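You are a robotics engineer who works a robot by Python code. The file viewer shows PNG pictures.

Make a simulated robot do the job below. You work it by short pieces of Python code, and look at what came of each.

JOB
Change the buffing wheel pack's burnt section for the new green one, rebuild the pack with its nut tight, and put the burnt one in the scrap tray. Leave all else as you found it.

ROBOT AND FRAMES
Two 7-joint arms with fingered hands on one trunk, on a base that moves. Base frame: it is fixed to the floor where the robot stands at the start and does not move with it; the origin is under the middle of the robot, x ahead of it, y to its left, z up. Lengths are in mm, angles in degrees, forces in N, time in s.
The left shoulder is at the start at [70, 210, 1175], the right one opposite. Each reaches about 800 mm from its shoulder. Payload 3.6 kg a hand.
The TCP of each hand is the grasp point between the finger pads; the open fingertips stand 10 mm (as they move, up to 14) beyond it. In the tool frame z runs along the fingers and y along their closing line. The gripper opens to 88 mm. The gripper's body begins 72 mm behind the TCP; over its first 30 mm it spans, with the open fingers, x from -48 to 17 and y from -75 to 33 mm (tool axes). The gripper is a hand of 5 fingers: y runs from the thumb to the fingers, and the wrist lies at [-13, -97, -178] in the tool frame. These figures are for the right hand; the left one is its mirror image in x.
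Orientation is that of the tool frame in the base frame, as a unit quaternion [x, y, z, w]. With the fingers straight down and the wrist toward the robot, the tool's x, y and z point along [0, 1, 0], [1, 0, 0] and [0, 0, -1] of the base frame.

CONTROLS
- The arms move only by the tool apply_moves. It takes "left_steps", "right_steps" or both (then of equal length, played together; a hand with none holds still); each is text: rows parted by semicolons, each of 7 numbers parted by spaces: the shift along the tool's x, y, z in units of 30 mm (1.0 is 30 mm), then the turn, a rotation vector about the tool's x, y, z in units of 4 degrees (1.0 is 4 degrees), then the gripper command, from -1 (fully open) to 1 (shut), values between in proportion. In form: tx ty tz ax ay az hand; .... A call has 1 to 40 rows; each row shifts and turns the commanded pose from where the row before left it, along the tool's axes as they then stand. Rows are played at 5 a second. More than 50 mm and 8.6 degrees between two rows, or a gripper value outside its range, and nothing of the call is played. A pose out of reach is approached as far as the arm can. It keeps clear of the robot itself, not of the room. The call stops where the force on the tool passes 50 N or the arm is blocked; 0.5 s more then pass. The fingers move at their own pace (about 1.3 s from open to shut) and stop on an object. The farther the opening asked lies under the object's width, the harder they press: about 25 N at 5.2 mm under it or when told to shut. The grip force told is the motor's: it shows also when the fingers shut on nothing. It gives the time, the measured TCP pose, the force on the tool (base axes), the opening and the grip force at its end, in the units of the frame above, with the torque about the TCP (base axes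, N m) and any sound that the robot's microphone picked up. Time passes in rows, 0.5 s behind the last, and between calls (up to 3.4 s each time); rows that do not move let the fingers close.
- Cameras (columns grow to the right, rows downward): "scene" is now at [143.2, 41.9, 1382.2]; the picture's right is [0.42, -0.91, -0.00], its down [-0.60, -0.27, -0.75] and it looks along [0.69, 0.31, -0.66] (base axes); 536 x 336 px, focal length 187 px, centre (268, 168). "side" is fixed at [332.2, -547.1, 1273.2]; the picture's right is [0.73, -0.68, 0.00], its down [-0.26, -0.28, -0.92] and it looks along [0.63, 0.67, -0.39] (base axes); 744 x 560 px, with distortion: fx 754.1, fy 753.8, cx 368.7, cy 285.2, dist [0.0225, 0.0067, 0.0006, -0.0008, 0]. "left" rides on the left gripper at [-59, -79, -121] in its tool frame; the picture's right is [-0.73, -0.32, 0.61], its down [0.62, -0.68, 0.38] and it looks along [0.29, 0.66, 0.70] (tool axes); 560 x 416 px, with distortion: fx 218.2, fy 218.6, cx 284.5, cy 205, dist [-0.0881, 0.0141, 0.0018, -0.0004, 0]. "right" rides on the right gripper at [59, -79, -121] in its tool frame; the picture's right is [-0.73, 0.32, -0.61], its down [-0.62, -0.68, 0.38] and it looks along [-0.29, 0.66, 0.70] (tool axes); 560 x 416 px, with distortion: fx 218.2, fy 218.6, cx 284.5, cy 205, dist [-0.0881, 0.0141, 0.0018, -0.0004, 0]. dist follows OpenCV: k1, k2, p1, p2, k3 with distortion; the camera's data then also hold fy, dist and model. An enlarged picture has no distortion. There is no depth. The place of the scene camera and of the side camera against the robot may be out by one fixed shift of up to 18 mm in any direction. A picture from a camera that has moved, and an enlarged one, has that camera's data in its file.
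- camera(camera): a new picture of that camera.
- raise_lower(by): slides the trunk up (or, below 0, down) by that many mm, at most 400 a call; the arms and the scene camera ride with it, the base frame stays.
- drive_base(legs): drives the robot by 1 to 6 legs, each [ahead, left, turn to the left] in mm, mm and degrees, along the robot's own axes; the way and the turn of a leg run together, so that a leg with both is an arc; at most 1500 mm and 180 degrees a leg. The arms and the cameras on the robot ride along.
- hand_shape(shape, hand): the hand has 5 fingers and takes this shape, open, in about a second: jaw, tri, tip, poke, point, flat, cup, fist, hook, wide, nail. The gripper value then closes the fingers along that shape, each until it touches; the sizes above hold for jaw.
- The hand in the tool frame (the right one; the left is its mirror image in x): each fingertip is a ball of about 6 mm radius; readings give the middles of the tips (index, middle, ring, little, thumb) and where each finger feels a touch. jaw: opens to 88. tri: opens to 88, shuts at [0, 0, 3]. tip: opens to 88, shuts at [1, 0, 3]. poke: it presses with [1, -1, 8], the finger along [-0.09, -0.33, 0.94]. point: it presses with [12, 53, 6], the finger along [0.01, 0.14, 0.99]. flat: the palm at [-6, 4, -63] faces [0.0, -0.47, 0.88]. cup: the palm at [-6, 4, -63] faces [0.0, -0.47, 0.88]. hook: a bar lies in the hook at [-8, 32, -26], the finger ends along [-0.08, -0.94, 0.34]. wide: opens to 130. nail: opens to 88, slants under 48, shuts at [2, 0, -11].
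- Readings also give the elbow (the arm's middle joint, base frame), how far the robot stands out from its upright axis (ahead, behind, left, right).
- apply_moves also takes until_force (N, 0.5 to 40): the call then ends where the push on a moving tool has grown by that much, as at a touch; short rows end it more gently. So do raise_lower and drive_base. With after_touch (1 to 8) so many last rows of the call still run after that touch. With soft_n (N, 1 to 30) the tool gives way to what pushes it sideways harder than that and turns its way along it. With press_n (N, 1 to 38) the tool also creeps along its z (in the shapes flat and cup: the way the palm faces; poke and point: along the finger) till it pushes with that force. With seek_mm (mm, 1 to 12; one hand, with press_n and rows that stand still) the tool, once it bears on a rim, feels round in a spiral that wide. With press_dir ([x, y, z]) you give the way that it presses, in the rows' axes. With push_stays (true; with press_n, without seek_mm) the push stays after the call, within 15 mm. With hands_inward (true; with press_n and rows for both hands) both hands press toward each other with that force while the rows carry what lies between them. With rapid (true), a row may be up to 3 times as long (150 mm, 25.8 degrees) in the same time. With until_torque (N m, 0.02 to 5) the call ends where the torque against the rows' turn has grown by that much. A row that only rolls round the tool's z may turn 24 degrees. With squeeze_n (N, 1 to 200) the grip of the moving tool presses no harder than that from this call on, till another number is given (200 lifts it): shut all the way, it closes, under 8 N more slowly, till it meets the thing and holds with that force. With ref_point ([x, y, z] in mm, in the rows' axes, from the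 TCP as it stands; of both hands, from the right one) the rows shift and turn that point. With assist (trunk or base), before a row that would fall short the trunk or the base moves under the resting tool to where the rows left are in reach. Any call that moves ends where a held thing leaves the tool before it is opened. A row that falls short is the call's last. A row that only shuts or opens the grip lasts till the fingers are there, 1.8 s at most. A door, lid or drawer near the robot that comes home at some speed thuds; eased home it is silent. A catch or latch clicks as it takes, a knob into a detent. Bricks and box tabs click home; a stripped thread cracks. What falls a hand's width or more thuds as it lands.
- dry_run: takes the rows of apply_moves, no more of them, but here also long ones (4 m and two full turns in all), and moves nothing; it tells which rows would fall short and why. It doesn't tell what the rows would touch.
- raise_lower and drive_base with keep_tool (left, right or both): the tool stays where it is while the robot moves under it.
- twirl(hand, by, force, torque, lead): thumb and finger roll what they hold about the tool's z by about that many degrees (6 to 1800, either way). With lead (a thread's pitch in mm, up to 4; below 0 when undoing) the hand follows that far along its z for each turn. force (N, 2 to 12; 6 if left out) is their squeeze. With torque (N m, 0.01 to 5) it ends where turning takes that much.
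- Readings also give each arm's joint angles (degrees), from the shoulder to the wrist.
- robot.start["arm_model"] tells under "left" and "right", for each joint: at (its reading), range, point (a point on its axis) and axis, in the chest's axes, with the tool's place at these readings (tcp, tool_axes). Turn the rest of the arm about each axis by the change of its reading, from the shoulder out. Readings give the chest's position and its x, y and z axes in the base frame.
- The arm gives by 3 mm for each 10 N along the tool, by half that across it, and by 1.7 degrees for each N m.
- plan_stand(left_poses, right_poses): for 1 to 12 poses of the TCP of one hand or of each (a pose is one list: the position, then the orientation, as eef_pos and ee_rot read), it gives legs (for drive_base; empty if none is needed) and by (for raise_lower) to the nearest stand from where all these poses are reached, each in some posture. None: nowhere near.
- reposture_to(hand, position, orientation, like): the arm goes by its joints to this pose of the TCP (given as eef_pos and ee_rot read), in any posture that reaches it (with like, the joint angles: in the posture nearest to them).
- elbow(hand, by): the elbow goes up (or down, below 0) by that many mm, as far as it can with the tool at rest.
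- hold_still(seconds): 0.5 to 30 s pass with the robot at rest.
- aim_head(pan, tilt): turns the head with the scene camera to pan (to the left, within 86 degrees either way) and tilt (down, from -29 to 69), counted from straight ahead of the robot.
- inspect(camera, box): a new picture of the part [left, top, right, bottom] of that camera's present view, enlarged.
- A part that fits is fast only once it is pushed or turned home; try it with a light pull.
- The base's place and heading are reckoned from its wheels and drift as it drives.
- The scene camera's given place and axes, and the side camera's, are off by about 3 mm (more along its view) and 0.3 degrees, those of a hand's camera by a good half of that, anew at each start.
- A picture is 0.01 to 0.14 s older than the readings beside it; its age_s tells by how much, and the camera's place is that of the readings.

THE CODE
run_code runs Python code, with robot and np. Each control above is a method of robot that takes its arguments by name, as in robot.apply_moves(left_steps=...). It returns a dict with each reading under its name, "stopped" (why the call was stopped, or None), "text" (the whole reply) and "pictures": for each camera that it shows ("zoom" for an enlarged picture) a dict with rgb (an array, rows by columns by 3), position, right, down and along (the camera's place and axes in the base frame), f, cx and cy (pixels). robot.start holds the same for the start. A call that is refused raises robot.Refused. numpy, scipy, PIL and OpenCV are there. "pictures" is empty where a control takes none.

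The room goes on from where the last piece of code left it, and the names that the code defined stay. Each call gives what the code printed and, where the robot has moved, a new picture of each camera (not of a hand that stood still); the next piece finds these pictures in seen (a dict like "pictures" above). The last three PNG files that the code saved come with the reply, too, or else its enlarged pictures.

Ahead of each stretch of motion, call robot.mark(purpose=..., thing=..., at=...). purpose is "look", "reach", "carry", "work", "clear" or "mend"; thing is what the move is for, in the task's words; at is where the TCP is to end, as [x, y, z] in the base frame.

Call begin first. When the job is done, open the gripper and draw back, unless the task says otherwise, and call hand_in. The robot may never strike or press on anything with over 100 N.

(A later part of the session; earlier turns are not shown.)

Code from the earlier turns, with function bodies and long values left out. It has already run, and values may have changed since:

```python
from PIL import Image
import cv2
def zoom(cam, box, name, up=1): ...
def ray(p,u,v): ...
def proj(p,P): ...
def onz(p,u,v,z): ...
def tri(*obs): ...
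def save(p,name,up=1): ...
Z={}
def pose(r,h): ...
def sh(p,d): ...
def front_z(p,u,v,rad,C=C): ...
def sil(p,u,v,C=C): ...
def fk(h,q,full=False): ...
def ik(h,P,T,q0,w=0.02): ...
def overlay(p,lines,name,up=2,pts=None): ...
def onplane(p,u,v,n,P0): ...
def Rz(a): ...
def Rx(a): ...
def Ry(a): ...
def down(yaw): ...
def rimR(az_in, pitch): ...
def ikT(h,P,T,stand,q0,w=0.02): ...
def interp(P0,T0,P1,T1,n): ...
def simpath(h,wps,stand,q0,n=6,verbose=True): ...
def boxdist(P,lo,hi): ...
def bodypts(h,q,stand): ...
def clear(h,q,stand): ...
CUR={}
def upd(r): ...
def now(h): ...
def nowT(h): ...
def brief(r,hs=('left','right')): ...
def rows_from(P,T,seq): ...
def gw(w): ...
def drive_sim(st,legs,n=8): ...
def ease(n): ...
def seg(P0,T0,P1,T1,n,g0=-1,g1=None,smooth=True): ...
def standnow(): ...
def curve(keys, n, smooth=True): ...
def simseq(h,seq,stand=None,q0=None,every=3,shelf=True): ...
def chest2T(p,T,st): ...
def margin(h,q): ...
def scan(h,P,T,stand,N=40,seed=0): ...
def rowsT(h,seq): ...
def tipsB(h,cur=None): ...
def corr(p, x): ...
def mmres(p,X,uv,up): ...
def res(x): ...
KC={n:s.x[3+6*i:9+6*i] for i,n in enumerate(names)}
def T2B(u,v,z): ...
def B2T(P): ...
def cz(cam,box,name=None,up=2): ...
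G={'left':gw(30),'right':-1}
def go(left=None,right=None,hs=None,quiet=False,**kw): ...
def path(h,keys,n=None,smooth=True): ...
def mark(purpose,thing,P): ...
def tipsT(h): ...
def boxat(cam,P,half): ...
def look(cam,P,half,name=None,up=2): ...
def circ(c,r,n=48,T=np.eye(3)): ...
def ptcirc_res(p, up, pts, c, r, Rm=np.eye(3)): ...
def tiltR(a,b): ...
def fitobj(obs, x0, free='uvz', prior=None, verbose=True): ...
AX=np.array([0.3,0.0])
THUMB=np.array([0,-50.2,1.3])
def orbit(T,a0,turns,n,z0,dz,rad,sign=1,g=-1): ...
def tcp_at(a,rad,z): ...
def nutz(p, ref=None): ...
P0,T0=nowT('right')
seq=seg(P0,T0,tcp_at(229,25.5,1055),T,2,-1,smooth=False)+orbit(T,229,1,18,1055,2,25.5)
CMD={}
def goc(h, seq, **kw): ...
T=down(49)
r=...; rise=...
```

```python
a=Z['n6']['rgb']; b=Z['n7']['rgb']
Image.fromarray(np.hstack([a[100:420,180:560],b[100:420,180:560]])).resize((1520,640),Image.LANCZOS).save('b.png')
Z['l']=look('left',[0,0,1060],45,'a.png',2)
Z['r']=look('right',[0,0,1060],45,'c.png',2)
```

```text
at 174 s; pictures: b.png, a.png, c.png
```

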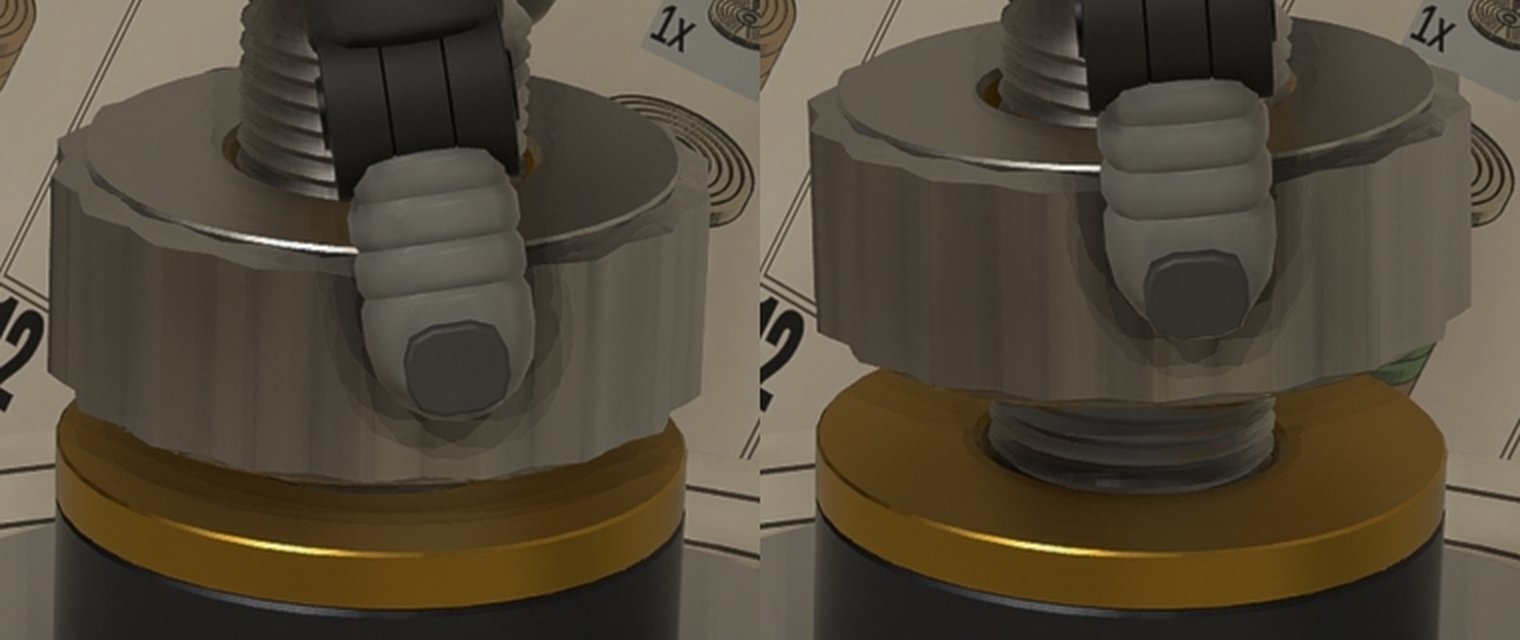

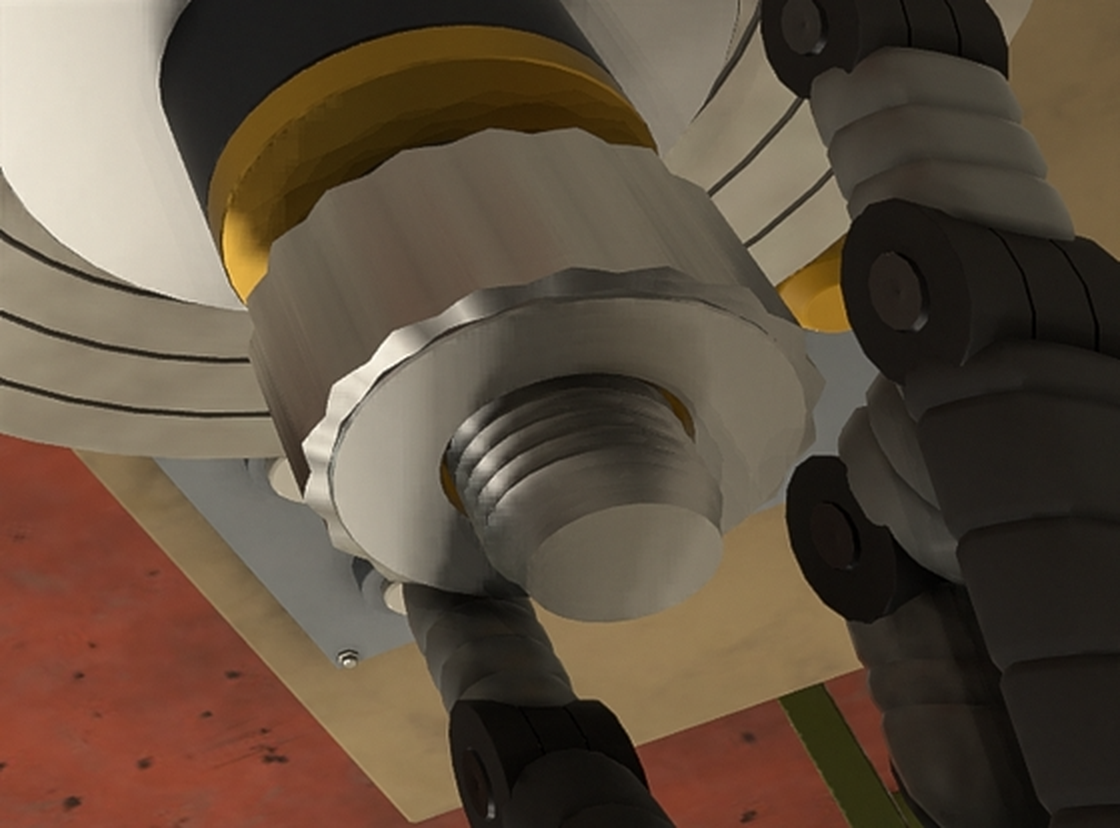

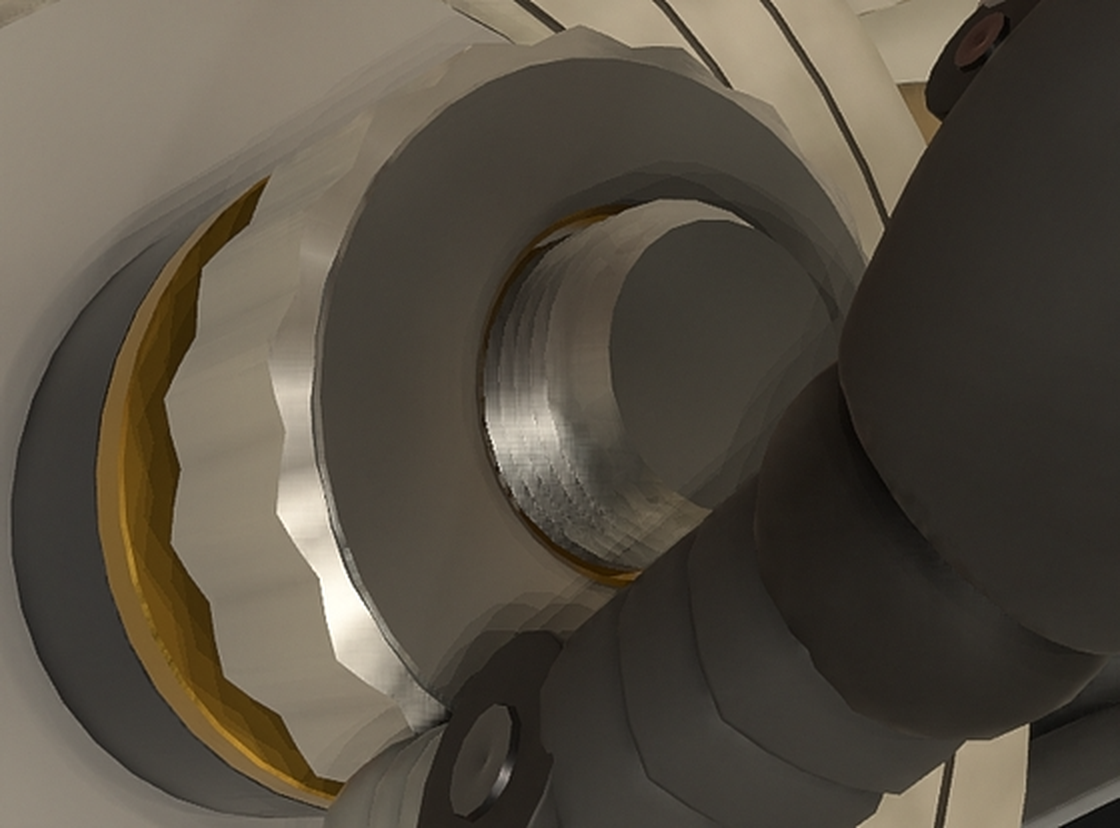

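```python
P0,T0=nowT('right'); T=down(49)
Pc=np.array([0.3,0,1066.0])
seq=[(P0+(Pc-P0)*s,T,gw(w)) for s,w in ((0.2,76),(0.45,64),(0.75,52),(1,45))]+[(Pc,T,1.0)]
r=go(right=seq,squeeze_n=12); print(r['right_fingertips']); print(tipsT('right')[[0,4]])
Z['n8']=cz('side',[385,200,490,310],'a.png',1.2); print(nutz(Z['n8']))
P,T=nowT('right')
r=go(right=seg(P,T,P+[0,0,8],T,4,1,smooth=False),until_force=5); print(r['right_fingertips'])
Z['n9']=cz('side',[385,200,490,310],'b.png',1.2); print(nutz(Z['n9']))
```

```text
t 178.3 stopped: None
right T [   2.4    3.1 1063.4] z [ 0. -0. -1.] y [ 0.65  0.76 -0.  ] F [ 0.53 -0.07 -0.2 ] M [ 0.01 -0.05 -0.02] w 47.6 gf 11.8
   q [83.9, -3.9, -94.4, 80.4, -120.5, 56.3, -135.7] elb [-109. -369. 1272.]
  > right_touch: [[0.2, 24.3, 4.6], -, -, -, [1.0, -30.1, 3.0]]
  > right joints allow a turn about the tool's z of: [60.0, -20.0]
[[1.2, 26.5, 4.2], [-7.4, -2.8, -45.5], [-21.0, -6.3, -50.5], [-30.3, -6.8, -56.4], [-0.1, -33.5, 2.9]]
[[  18.82   23.93 1059.17]
 [ -19.33  -22.39 1060.53]]
(np.float64(8.23), 0.52)
t 179.5 stopped: stopped in row 3 (right hand): the force on the tool changed by as much as was asked; the commanded pose now lies on the row's line, as far along as the tool got
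right T [   3.4    3.5 1066.3] z [ 0. -0. -1.] y [ 0.65  0.76 -0.  ] F [ 0.02 -0.51 -2.3 ] M [ 0.03 -0.    0.03] w 47.5 gf 12.1
   q [84.0, -3.9, -94.4, 80.2, -120.4, 56.2, -135.8] elb [-109. -368. 1275.]
  > right_touch: [[-1.1, 22.1, 3.3], -, -, -, [0.6, -29.6, 3.1]]
  > right joints allow a turn about the tool's z of: [60.0, -20.0]
  > stopped in row 3 (right hand): the force on the tool changed by as much as was asked; the commanded pose now lies on the row's line, as far along as the tool got
[[0.3, 27.1, 3.1], [-7.2, -1.9, -48.5], [-21.7, -3.8, -54.8], [-30.4, -5.5, -59.3], [0.3, -34.1, 3.6]]
(np.float64(8.76), 0.59)
at 180 s; pictures: scene, right, side, a.png, b.png
```

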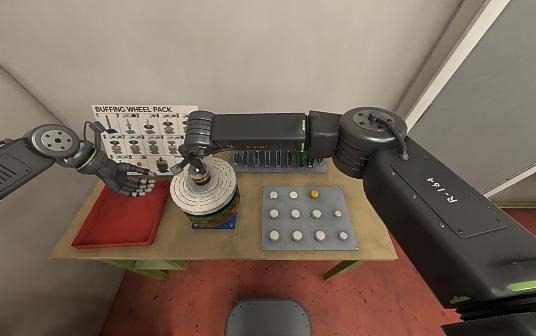

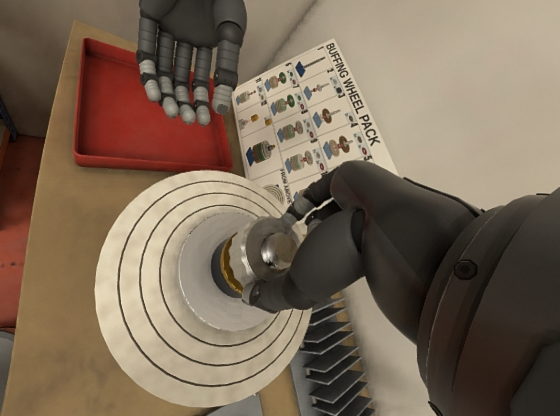

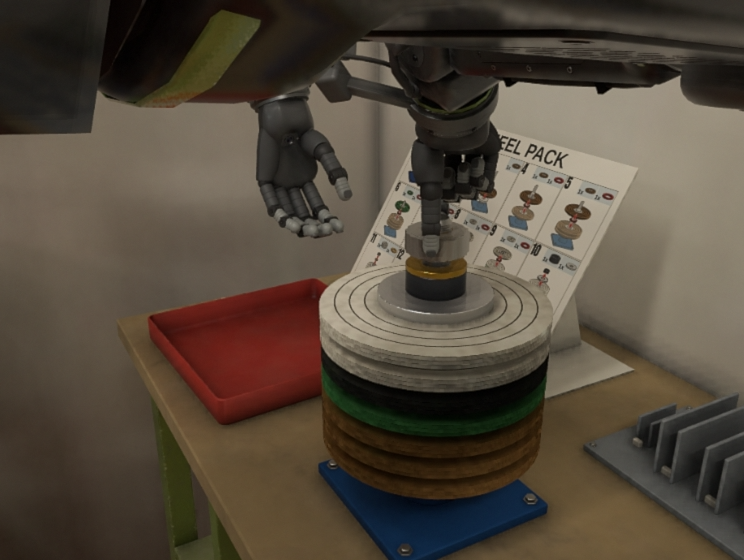

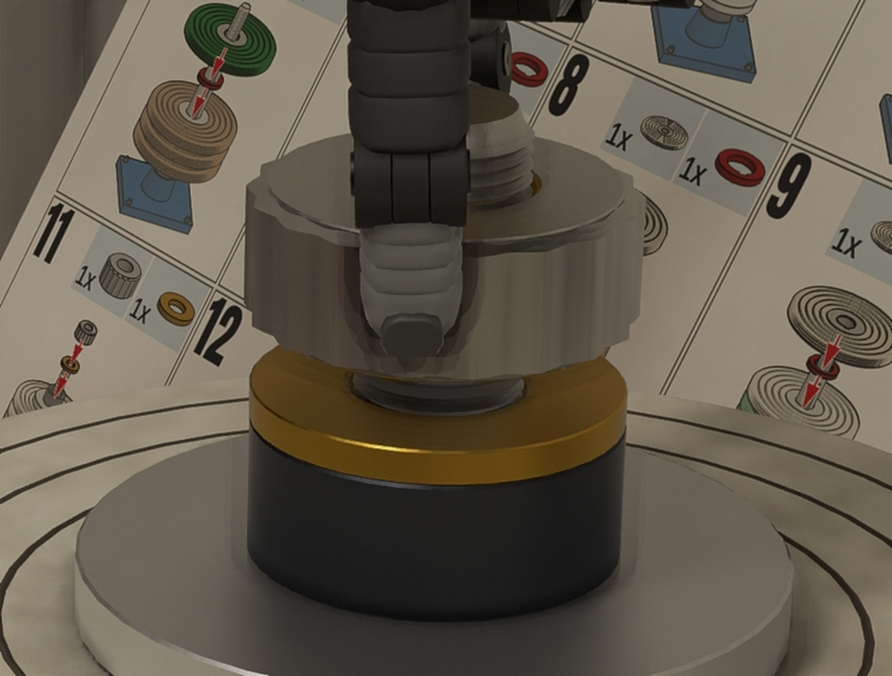

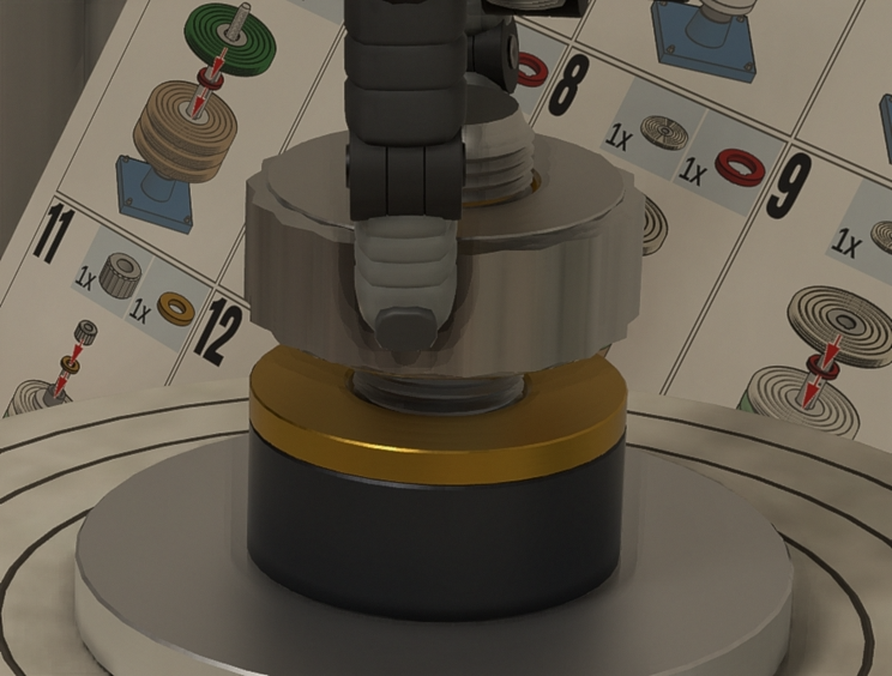

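```python
P,T=nowT('right')
r=go(right=seg(P,T,P+[-0.5,-0.5,10],Rz(10)@T,5,1,smooth=False),until_force=6); print(r['right_fingertips'])
Z['n9']=cz('side',[385,200,490,310],'b.png',1.2); print(nutz(Z['n9']))
```

```text
t 181.2 stopped: None
right T [   0.9    3.8 1074.4] z [-0. -0. -1.] y [ 0.51  0.86 -0.  ] F [-0.31  0.85 -2.8 ] M [-0.03 -0.05  0.02] w 47.7 gf 11.9
   q [84.4, -2.7, -92.9, 79.0, -112.2, 52.9, -150.6] elb [-110. -373. 1275.]
  > right_touch: [[0.0, 23.9, 3.9], -, -, -, [0.3, -30.2, 3.2]]
  > right joints allow a turn about the tool's z of: [70.0, -10.0]
[[0.3, 27.1, 3.1], [-7.2, -1.9, -48.5], [-20.9, -2.3, -55.4], [-30.4, -5.5, -59.3], [0.0, -33.9, 3.0]]
(np.float64(17.7), 0.35)
at 181 s; pictures: scene, right, side, b.png
```

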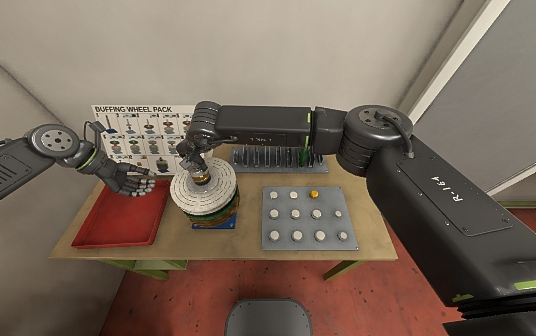

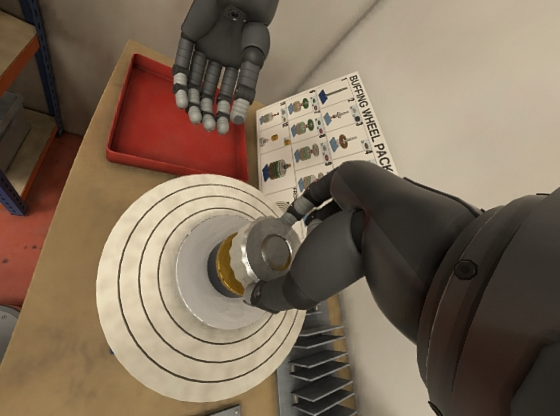

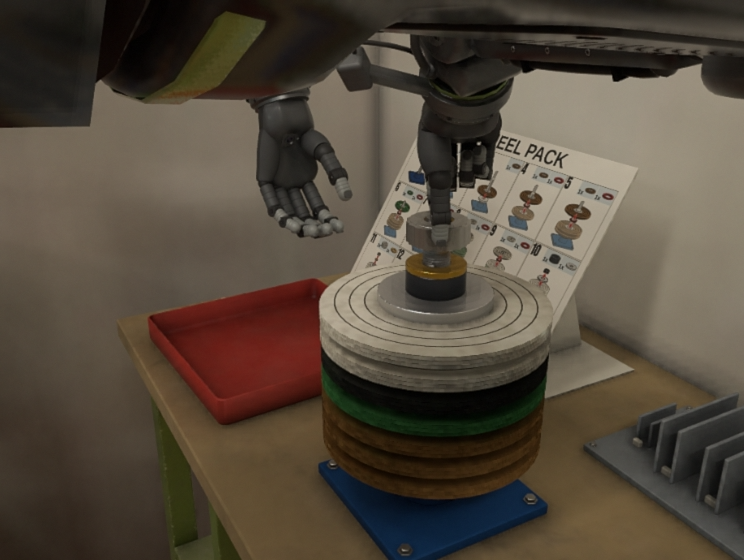

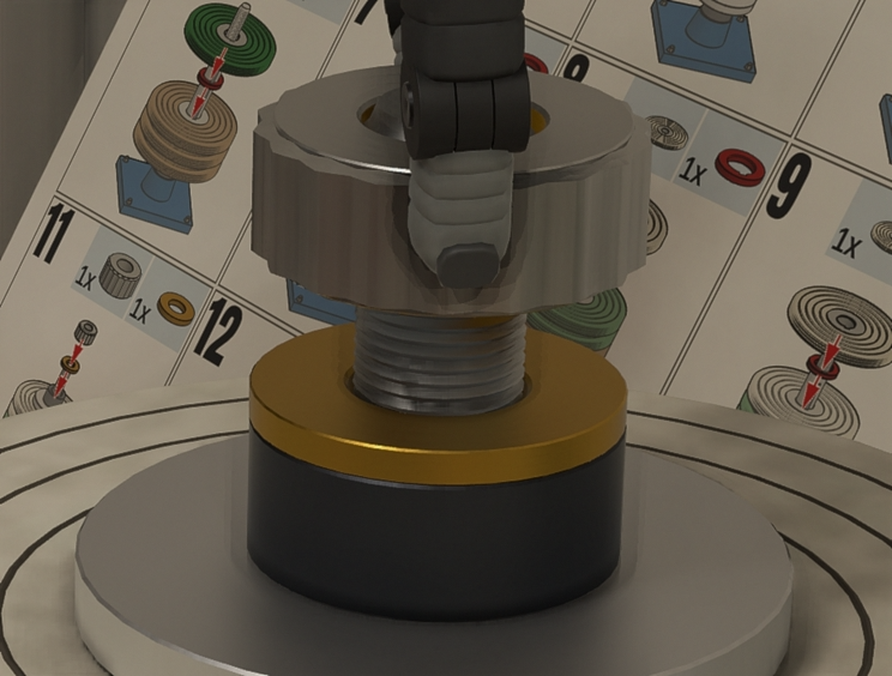

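```python
mark('carry','nut to its peg on the parts stand',[-22,-473,827])
P,T=nowT('right')
seq=seg(P,T,P+[0,0,32],T,5,1,smooth=False)
Tn=down(30); off=-Tn@[0,-3.4,0]
seq+=curve([(P+[0,0,32],T,1),(np.array([0,-100,1110]),down(50),1),(np.array([-15,-390,970]),down(35),1),(np.array([-24.5,-475,862])+off,Tn,1)],None)
q=simseq('right',seq,every=6)
r=go(right=seq); print(r['right_fingertips'])
Z['a']=look('right',[-24,-475,845],62,'a.png'); Z['b']=look('scene',[-24,-475,840],25,'b.png')
```

```text
5 [   1.   -2. 1107.] err 0.0 q [  87.   -2.  -91.   80. -110.   56. -151.] elb [-106. -375. 1292.] wr [ -38.  -90. 1285.] 
11 [  -2. -176. 1098.] err 0.0 q [  87.   29.  -92.  111. -118.   58. -137.] elb [-129. -538. 1291.] wr [ -60. -254. 1276.] 
17 [ -13. -356.  997.] err 0.0 q [  76.   59.  -99.  119. -130.   44. -141.] elb [-232. -662. 1258.] wr [ -82. -424. 1175.] 
23 [ -21. -470.  867.] err 0.0 q [  60.   65. -103.  102. -142.   21. -140.] elb [-277. -680. 1222.] wr [ -99. -530. 1045.] 
24 [ -22. -473.  862.] err 0.0 q [  59.   64. -103.  101. -143.   21. -140.] elb [-277. -679. 1220.] wr [ -99. -533. 1040.] 
t 187.6 stopped: None
right T [ -17.5 -472.3  860.6] z [-0.  0. -1.] y [ 0.87  0.5  -0.  ] F [-0.14  0.17 -2.7 ] M [-0.02 -0.06  0.  ] w 47.4 gf 12.6
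   q [57.7, 64.0, -100.4, 100.3, -141.6, 21.0, -142.0] elb [-278. -680. 1214.]
  > right_touch: [[-0.1, 23.4, 2.9], -, -, -, [0.3, -29.5, 3.5]]
  > right joints allow a turn about the tool's z of: [30.0, -10.0]
[[0.3, 27.1, 3.1], [-7.2, -1.9, -48.5], [-20.9, -2.3, -55.4], [-30.4, -5.5, -59.3], [0.0, -33.9, 3.0]]
at 188 s; pictures: scene, right, side, a.png, b.png
```

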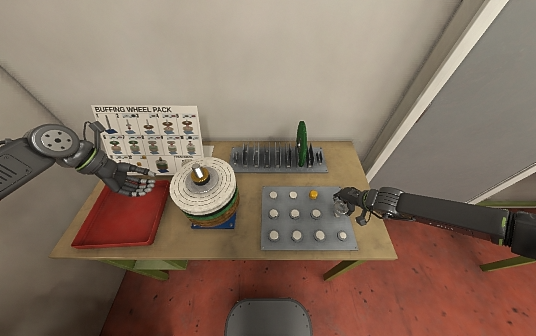

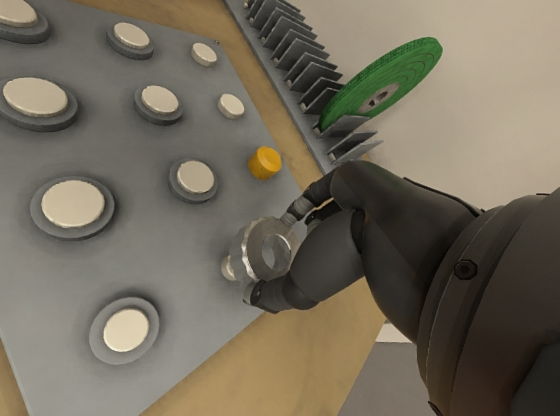

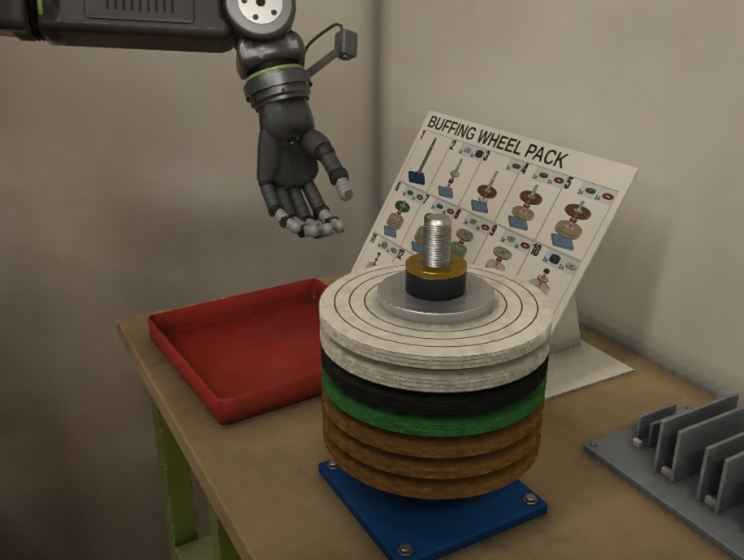

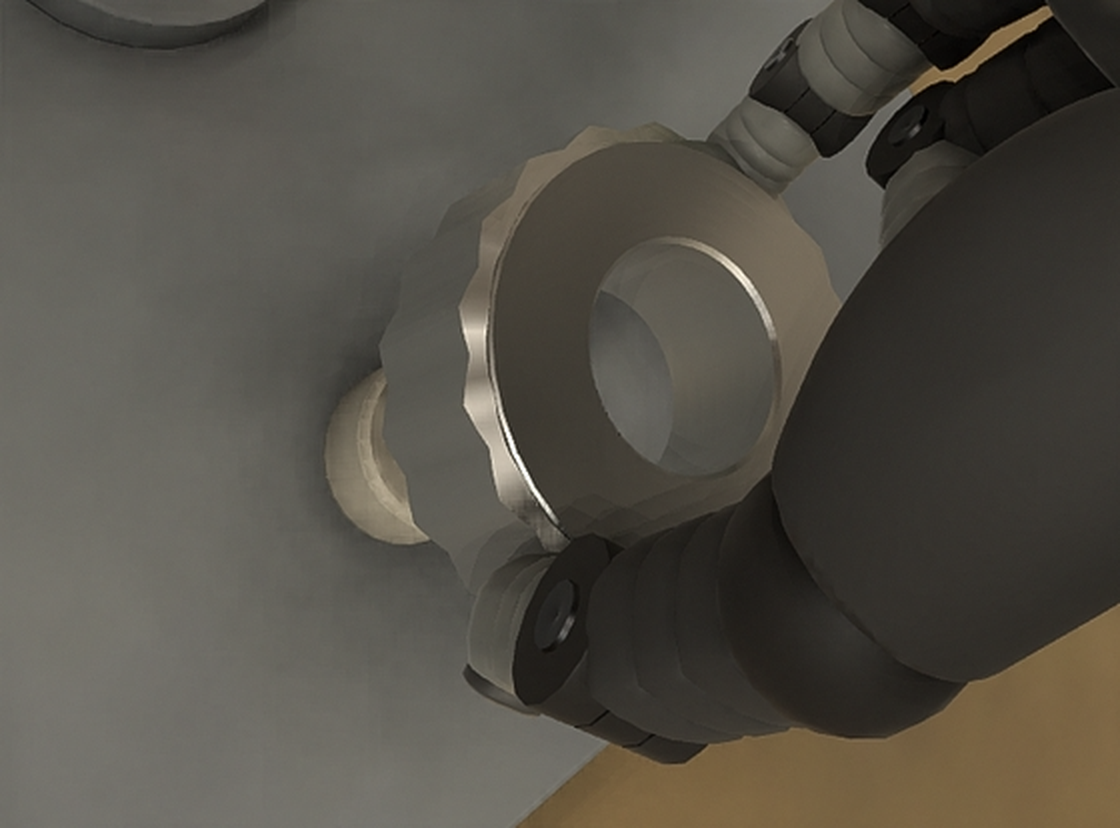

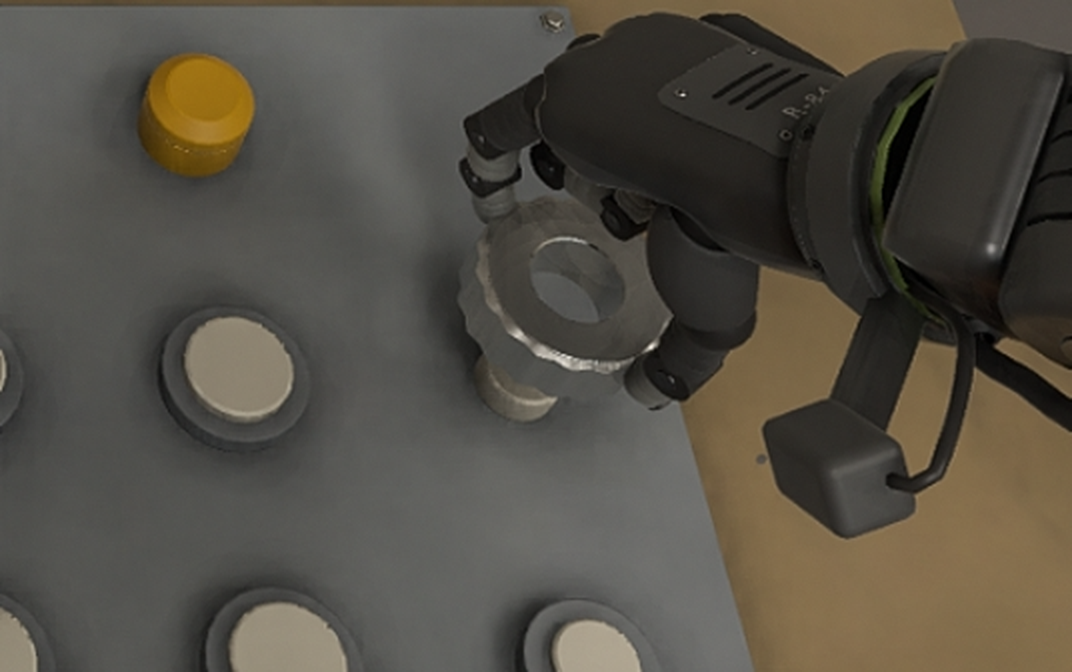

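```python
A=Z['a']
nutA=[(A,2,[(589,340),(610,265),(675,237),(745,280),(779,370),(760,450),(705,477),(625,437)],13.1,21.3),(A,2,[(492,330),(510,230),(560,165),(630,141),(510,440),(560,525)],25.0,21.3),(A,2,[(640,315),(668,370),(668,440)],12.6,0.5)]
fitobj(nutA,[-21,-474,843.4],'uv'); x=fitobj(nutA,[-21,-474,843.4],'uvzab')
pegA=[(A,2,[(325,460),(345,395),(345,515),(400,544)],11.9,0),(A,2,[(358,440),(368,395),(375,490),(410,520)],11.9,11.3)]
fitobj(pegA,[-24,-475,809.2],'uv')
Z['m']=cz('right',[0,10,240,260],'a.png',2)
Z['sh']=cz('side',[385,200,490,310],'b.png',1.2)
```

```text
fit [ -20.58 -475.52  843.4     0.      0.  ] rms 0.57
fit [ -17.54 -475.34  838.97    1.12    0.05] rms 0.22
fit [ -25.81 -472.62  809.2     0.      0.  ] rms 0.25
at 188 s; pictures: a.png, b.png
```

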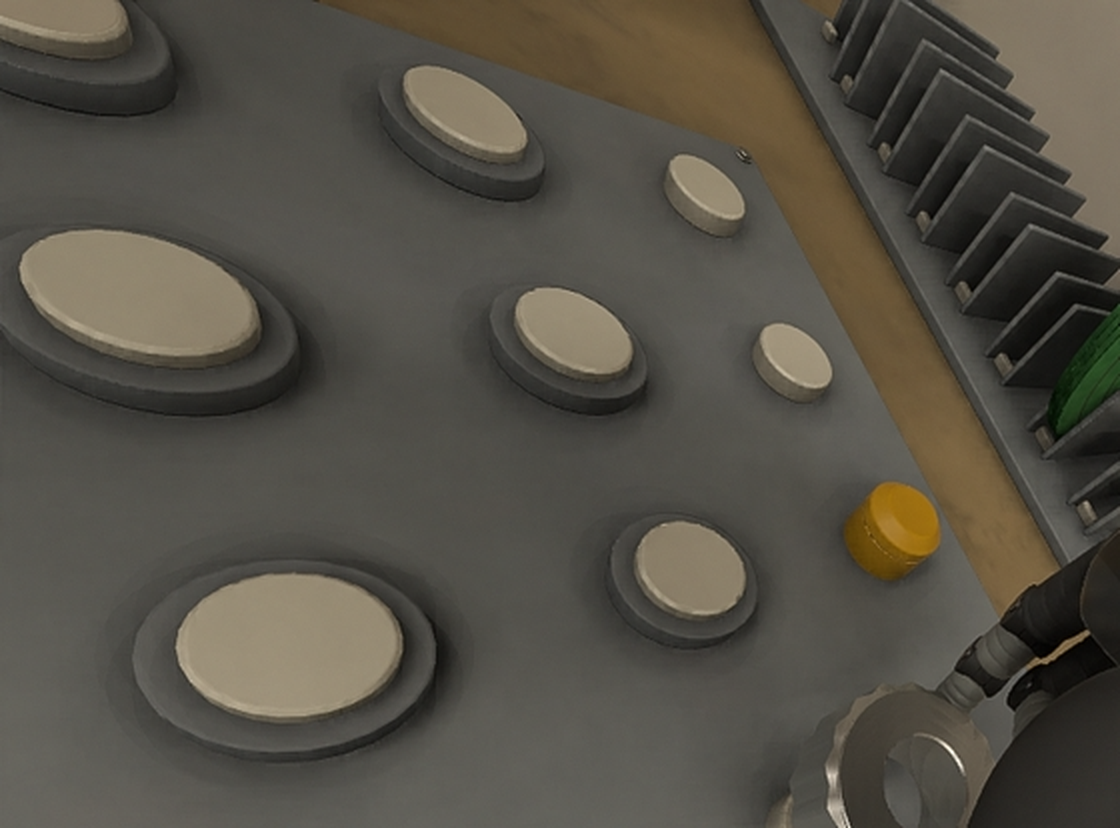

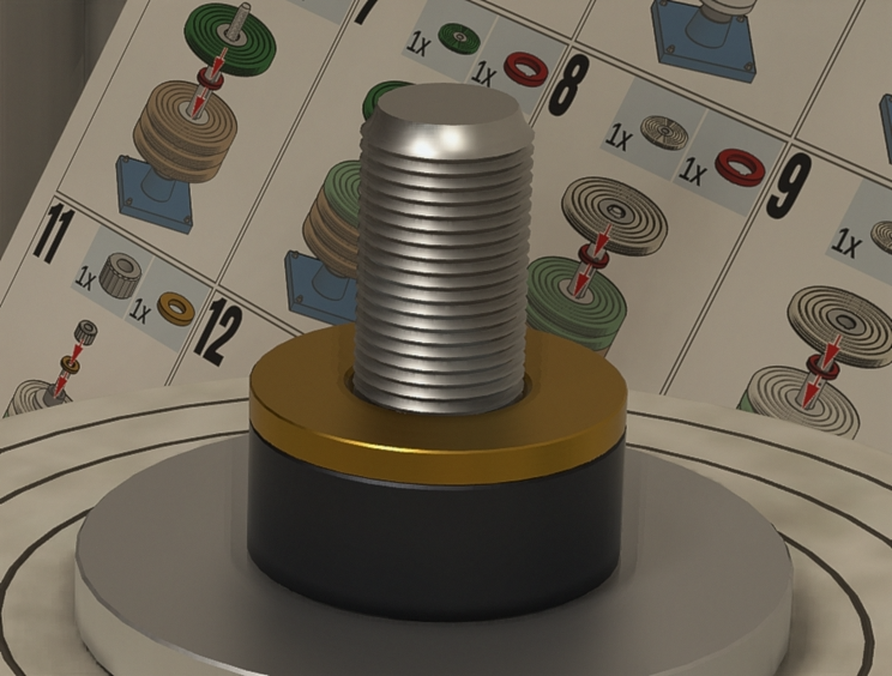

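```python
M=Z['m']
def pegfit(p,pts,x0,r=15.5,free='uv'): return fitobj([(p,2,pts,r,0)],x0,free)
F3=pegfit(M,[(176,648),(215,592),(295,573),(375,595),(403,642),(370,695),(285,718),(205,698)],[-107,-393,821])
pegfit(M,[(176,648),(215,592),(295,573),(375,595),(403,642),(370,695),(285,718),(205,698)],[-107,-393,821],free='uvz')
M3=pegfit(M,[(636,563),(680,520),(730,540),(746,578),(700,616),(655,600)],[-24,-393,821])
F2=pegfit(M,[(20,272),(90,229),(200,258),(259,315),(185,360),(80,335)],[-107,-311,821])
M2=pegfit(M,[(515,318),(555,287),(615,315),(633,350),(598,377),(540,355)],[-24,-311,821])
M1=pegfit(M,[(403,85),(432,65),(500,95),(527,138),(500,160),(440,135)],[-24,-229,821])
M_=Z['r_pegs']
pegfit(M_,[(323,695),(350,625),(425,596),(471,645),(445,710),(375,742)],[-24,-393,821])
pegfit(M_,[(144,385),(185,335),(240,326),(318,380),(280,425),(220,441)],[-24,-311,821])
pegfit(M_,[(20,56),(100,62),(169,118),(110,156),(30,143)],[-24,-229,821])
```

```text
fit [-109.25 -390.51  821.      0.      0.  ] rms 0.15
fit [-109.25 -390.39  820.71    0.      0.  ] rms 0.15
fit [ -26.39 -390.64  821.      0.      0.  ] rms 0.47
fit [-109.01 -308.53  821.      0.      0.  ] rms 0.32
fit [ -26.1  -308.77  821.      0.      0.  ] rms 0.55
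fit [ -25.73 -226.86  821.      0.      0.  ] rms 1.14
fit [ -25.11 -391.4   821.      0.      0.  ] rms 0.35
fit [ -24.7  -309.66  821.      0.      0.  ] rms 0.5
fit [ -24.48 -228.3   821.      0.      0.  ] rms 0.41
at 188 s; pictures: none, as the robot has not moved
```

```python
P,T=nowT('right'); d=np.array([-5.5,2.6,0])
seq=seg(P,T,P+d+[0,0,-14],T,3,1,smooth=False)+seg(P+d+[0,0,-14],T,P+d+[0,0,-38],T,7,1,smooth=False)
r=go(right=seq,until_force=3.5); print(r['right_fingertips'])
Z['a']=look('right',[-24,-475,825],62,'a.png')
```

```text
t 190.3 stopped: stopped in row 10 (right hand): the force on the tool changed by as much as was asked; the commanded pose now lies on the row's line, as far along as the tool got
right T [ -22.  -469.4  825.6] z [ 0.  0. -1.] y [0.87 0.5  0.  ] F [-0.05  0.61 -0.8 ] M [-0.03  0.02  0.02] w 47.6 gf 11.4
   q [51.3, 60.5, -97.5, 95.0, -147.6, 18.6, -138.6] elb [-275. -670. 1192.]
  > right_touch: [[-1.5, 23.7, 2.4], -, -, -, [0.0, -30.5, 2.7]]
  > right joints allow a turn about the tool's z of: [20.0, -10.0]
  > stopped in row 10 (right hand): the force on the tool changed by as much as was asked; the commanded pose now lies on the row's line, as far along as the tool got
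[[0.3, 26.5, 3.4], [-7.2, -1.9, -48.5], [-20.9, -2.3, -55.4], [-30.4, -5.5, -59.3], [0.0, -33.9, 3.0]]
at 190 s; pictures: scene, right, side, a.png
```

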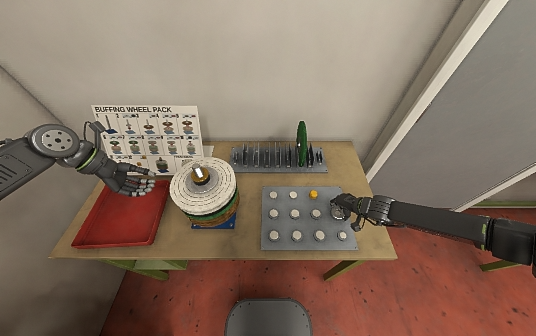

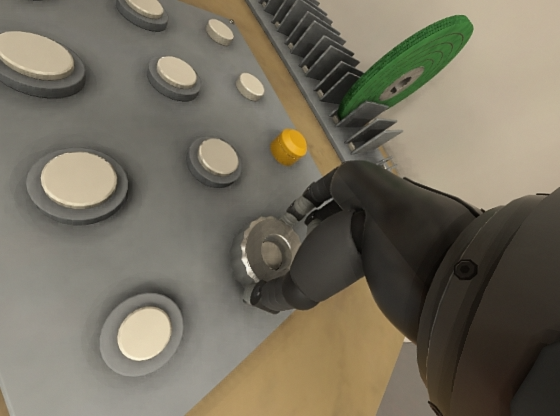

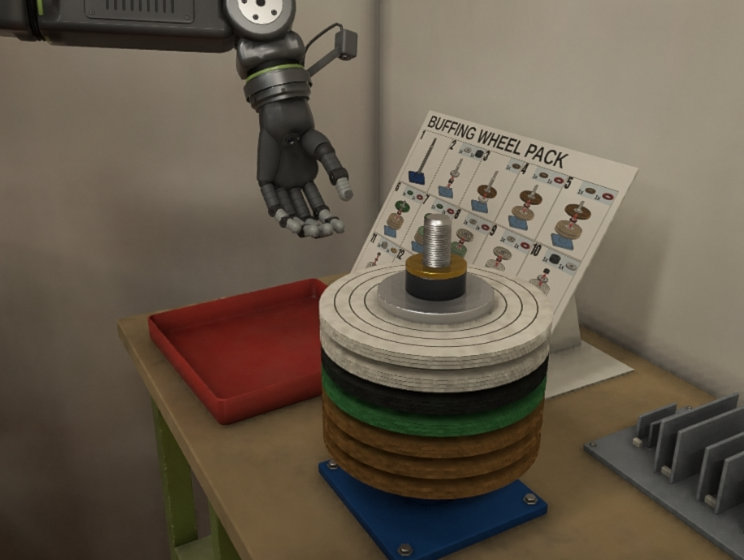

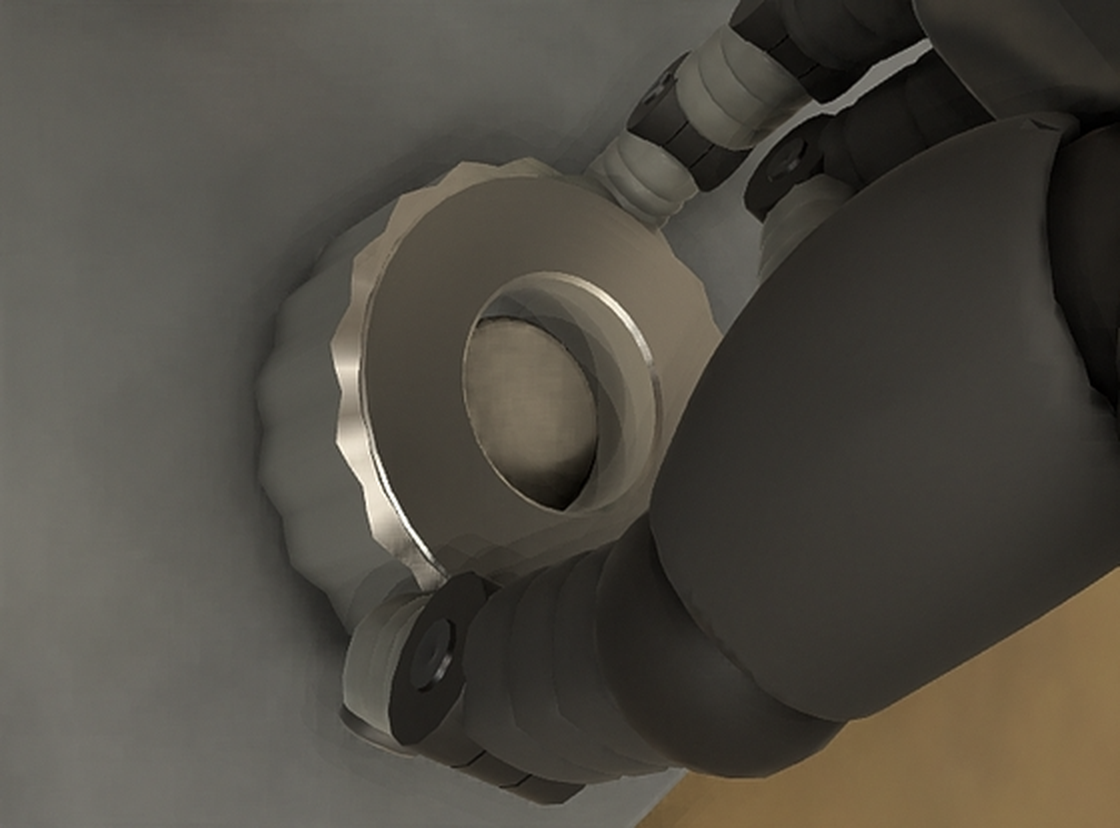

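```python
NUTSEAT=nowT('right')
sdL=corr(Z['sd_L'],KC['side']); scP=corr(Z['sc_pack'],KC['scene'])
for nm,a,b in [('idx tip',(735,700),(398,292)),('idx DIP',(688,672),(358,292)),('idx PIP',(630,622),(303,289)),('idx MCP',(545,455),(205,262)),('lit tip',(474,706),(330,377)),('lit DIP',(415,680),(290,382)),('lit PIP',(352,615),(238,382)),('mid tip',(662,724),(392,321)),('ring tip',(580,733),(373,352)),('th tip',(778,513),(402,242)),('th IP',(735,405),(345,222))]:
    X,e=tri((sdL,a[0]/1.5,a[1]/1.5),(scP,b[0]/2,b[1]/2)); print(nm,B2T(X),e)
def rimpose(h,c,az,r,z,pitch=25,w=40,yaw=0):
    # pose that puts the middle fingertip's centre at radius r, azimuth az of centre c, height z
    T=rimR(az+180+yaw,pitch); sx=1 if h=='right' else -1
    tip=np.array([c[0]+r*np.cos(np.radians(az)),c[1]+r*np.sin(np.radians(az)),z])
    return tip-T@np.array([-9*sx,w/2+5.5,2.6]),T
SF=standnow(); print(SF)
for d0,d1,park in [(0,0,(-109,-390.5)),(10,-5,(-109,-390.5)),(10,10,(-109,-308.5))]:
    print('---',d0,d1,park)
    for h,az in (('left',90),('right',-90)):
        w=[('rim',*rimpose(h,(0,0),az+d0,95,967)),('up',*rimpose(h,(0,0),az+d0,95,1090)),('mid',*rimpose(h,(park[0],-260),az+(d0+d1)/2,95,1080)),('park',*rimpose(h,park,az+d1,95,838)),('out',*rimpose(h,park,az+d1,125,836))]
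        if h=='right': w=[('sl',[0,0,1060],down(25)),('pre',[0,-150,1050],down(-40))]+w
        simpath(h,w,SF,CUR[h+'_joint angles'])
```

```text
idx tip [ -23.94  134.67 1036.32] [0.1, 0.1]
idx DIP [ -24.25  151.   1036.54] [0.1, 0.1]
idx PIP [ -24.79  171.84 1039.53] [0.1, 0.1]
idx MCP [ -28.01  196.74 1062.98] [0.1, 0.1]
lit tip [ -66.23  143.42 1039.66] [0.1, 0.1]
lit DIP [ -69.88  157.1  1040.92] [0.4, 0.4]
lit PIP [ -74.69  170.57 1048.96] [0.4, 0.4]
mid tip [ -37.93  132.38 1035.36] [0.4, 0.4]
ring tip [ -52.15  134.17 1035.48] [0.1, 0.1]
th tip [ -25.15  115.4  1072.74] [0.5, 0.5]
th IP [ -25.09  130.61 1086.26] [0.0, 0.0]
(np.float64(-481.31041154426913), np.float64(-204.51202345849097), 0.20000000000000107, 1305.7)
--- 0 0 (-109, -390.5)
left rim        err   0.0/ 0.0 q [ 40.  61. -48.  85.  96. -78. 102.] elb [-289.  262. 1190.] wr [  -4.  207. 1154.]
left up         err   0.0/ 0.0 q [ 76.  70. -77.  92. 112. -80. 109.] elb [-286.  285. 1281.] wr [  -4.  207. 1277.]
left mid        err   0.0/ 0.0 q [ 76.  51. -82. 130.  87. -66. 167.] elb [-203.  225. 1257.] wr [-113.  -53. 1267.]
left park       err   0.0/ 0.0 q [ 52.  20. -97.  94.  58. -47. 168.] elb [-179.   85. 1121.] wr [-113. -184. 1025.]
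left out        err   0.0/ 0.0 q [ 52.  25. -97.  97.  59. -45. 166.] elb [-186.  110. 1126.] wr [-113. -154. 1023.]
right sl         err   0.0/ 0.0 q [  71.   -9.  -82.   80. -143.   79. -117.] elb [-127. -341. 1212.] wr [ -82.  -52. 1238.]
right pre        err   0.0/ 0.0 q [ 109.  -10. -125.   90.  -96.   80.  -42.] elb [-124. -339. 1388.] wr [ -82.  -97. 1228.]
right rim        err   0.0/ 0.0 q [  83.   13. -109.   84.  -83.   43.  -23.] elb [-109. -458. 1261.] wr [  -4. -207. 1154.]
right up         err   0.0/ 0.0 q [  95.   17. -102.   92.  -76.   53.  -20.] elb [-109. -475. 1329.] wr [  -4. -207. 1277.]
right mid        err   0.0/ 0.0 q [  99.   71. -109.  130.  -77.   57.  -37.] elb [-286. -697. 1317.] wr [-113. -467. 1267.]
right park       err   0.0/ 0.0 q [  67.   68. -116.   95.  -65.   34.  -87.] elb [-288. -691. 1240.] wr [-113. -597. 1025.]
right out        err   0.0/ 0.0 q [  65.   70. -114.   91.  -60.   37.  -95.] elb [-297. -694. 1240.] wr [-113. -627. 1023.]
--- 10 -5 (-109, -390.5)
left rim        err   0.0/ 0.0 q [ 35.  67. -47.  95.  96. -69. 114.] elb [-318.  280. 1204.] wr [ -39.  203. 1154.]
left up         err   0.0/ 0.0 q [ 51.  73. -49. 102. 104. -80. 123.] elb [-317.  293. 1254.] wr [ -39.  203. 1277.]
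left mid        err   0.0/ 0.0 q [ 55.  47. -60. 132.  80. -80. 169.] elb [-217.  212. 1188.] wr [-122.  -54. 1267.]
left park       err   0.0/ 0.0 q [ 40.  19. -79.  90.  57. -58. 150.] elb [-214.   77. 1081.] wr [ -95. -184. 1025.]
left out        err   0.0/ 0.0 q [ 40.  23. -79.  92.  59. -57. 147.] elb [-220.  101. 1085.] wr [ -92. -154. 1023.]
right sl         err   0.0/ 0.0 q [  71.   -9.  -82.   80. -143.   79. -117.] elb [-127. -341. 1212.] wr [ -82.  -52. 1238.]
right pre        err   0.0/ 0.0 q [ 109.  -10. -125.   90.  -96.   80.  -42.] elb [-124. -339. 1388.] wr [ -82.  -97. 1228.]
right rim        err   0.0/ 0.0 q [  80.   10. -105.   74.  -74.   50.  -45.] elb [-109. -443. 1248.] wr [  32. -204. 1154.]
right up         err   0.0/ 0.0 q [ 93.  14. -99.  81. -69.  59. -39.] elb [-106. -459. 1316.] wr [  32. -204. 1277.]
right mid        err   0.0/ 0.0 q [  98.   70. -107.  128.  -76.   59.  -41.] elb [-281. -695. 1315.] wr [-104. -467. 1267.]
right park       err   0.0/ 0.0 q [  66.   71. -117.   98.  -68.   30.  -81.] elb [-299. -696. 1243.] wr [-131. -596. 1025.]
right out        err   0.0/ 0.0 q [  64.   73. -115.   95.  -62.   33.  -90.] elb [-310. -700. 1244.] wr [-133. -626. 1023.]
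--- 10 10 (-109, -308.5)
left rim        err   0.0/ 0.0 q [ 35.  67. -47.  95.  96. -69. 114.] elb [-318.  280. 1204.] wr [ -39.  203. 1154.]
left up         err   0.0/ 0.0 q [ 51.  73. -49. 102. 104. -80. 123.] elb [-317.  293. 1254.] wr [ -39.  203. 1277.]
left mid        err  14.9/14.9 q [ 46.  48. -53. 134.  76. -80. 171.] elb [-240.  219. 1167.] wr [-135.  -39. 1256.]
left park       err   9.0/ 0.0 q [ 23.  32. -66. 107.  43. -61. 161.] elb [-293.  147. 1060.] wr [-148. -105. 1025.]
left out        err   0.0/ 0.0 q [ 22.  37. -65. 110.  45. -59. 159.] elb [-303.  171. 1071.] wr [-154.  -76. 1023.]
right sl         err   0.0/ 0.0 q [  71.   -9.  -82.   80. -143.   79. -117.] elb [-127. -341. 1212.] wr [ -82.  -52. 1238.]
right pre        err   0.0/ 0.0 q [ 109.  -10. -125.   90.  -96.   80.  -42.] elb [-124. -339. 1388.] wr [ -82.  -97. 1228.]
right rim        err   0.0/ 0.0 q [  80.   10. -105.   74.  -74.   50.  -45.] elb [-109. -443. 1248.] wr [  32. -204. 1154.]
right up         err   0.0/ 0.0 q [ 93.  14. -99.  81. -69.  59. -39.] elb [-106. -459. 1316.] wr [  32. -204. 1277.]
right mid        err   0.0/ 0.0 q [  96.   67. -104.  122.  -71.   62.  -51.] elb [-262. -686. 1314.] wr [ -77. -464. 1267.]
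right park       err   0.0/ 0.0 q [  66.   57. -113.   95.  -74.   38.  -78.] elb [-240. -658. 1220.] wr [ -77. -513. 1025.]
right out        err   0.0/ 0.0 q [  65.   59. -111.   91.  -70.   40.  -86.] elb [-250. -664. 1220.] wr [ -71. -542. 1023.]
at 190 s; pictures: none, as the robot has not moved
```

```python
mark('reach','sleeve with its brass washer',[0,0,1034])
P,T=nowT('right')
G['right']=gw(72); seq=[(P,T,gw(72))]
seq+=path('right',[(P+[0,0,50],T,gw(74)),([-10,-330,1010],down(28),gw(80)),([0,-90,1112],down(25),-1),([0,-4,1112],down(25),-1)])
r=go(right=seq)
r=upd(robot.hand_shape(shape='tri',hand='right')); G['right']=-1; print(r['right_fingertips'],r['right_grip_width'])
```

```text
t 196.2 stopped: None
right T [  -1.9   -4.9 1114.4] z [ 0.  0. -1.] y [0.9  0.43 0.  ] F [0.36 0.19 0.1 ] M [-0.01  0.01 -0.01] w 85.5 gf 0.1
   q [94.9, -7.2, -97.3, 84.1, -120.4, 69.5, -105.3] elb [-112. -352. 1328.]
  > right joints allow a turn about the tool's z of: [40.0, -40.0]
[[6.6, 49.5, 1.9], [-7.0, 45.3, 4.8], [-21.4, -6.7, -46.8], [-30.7, -7.1, -52.0], [0.3, -50.0, -0.1]] 86.6
at 197 s; pictures: scene, right, side
```

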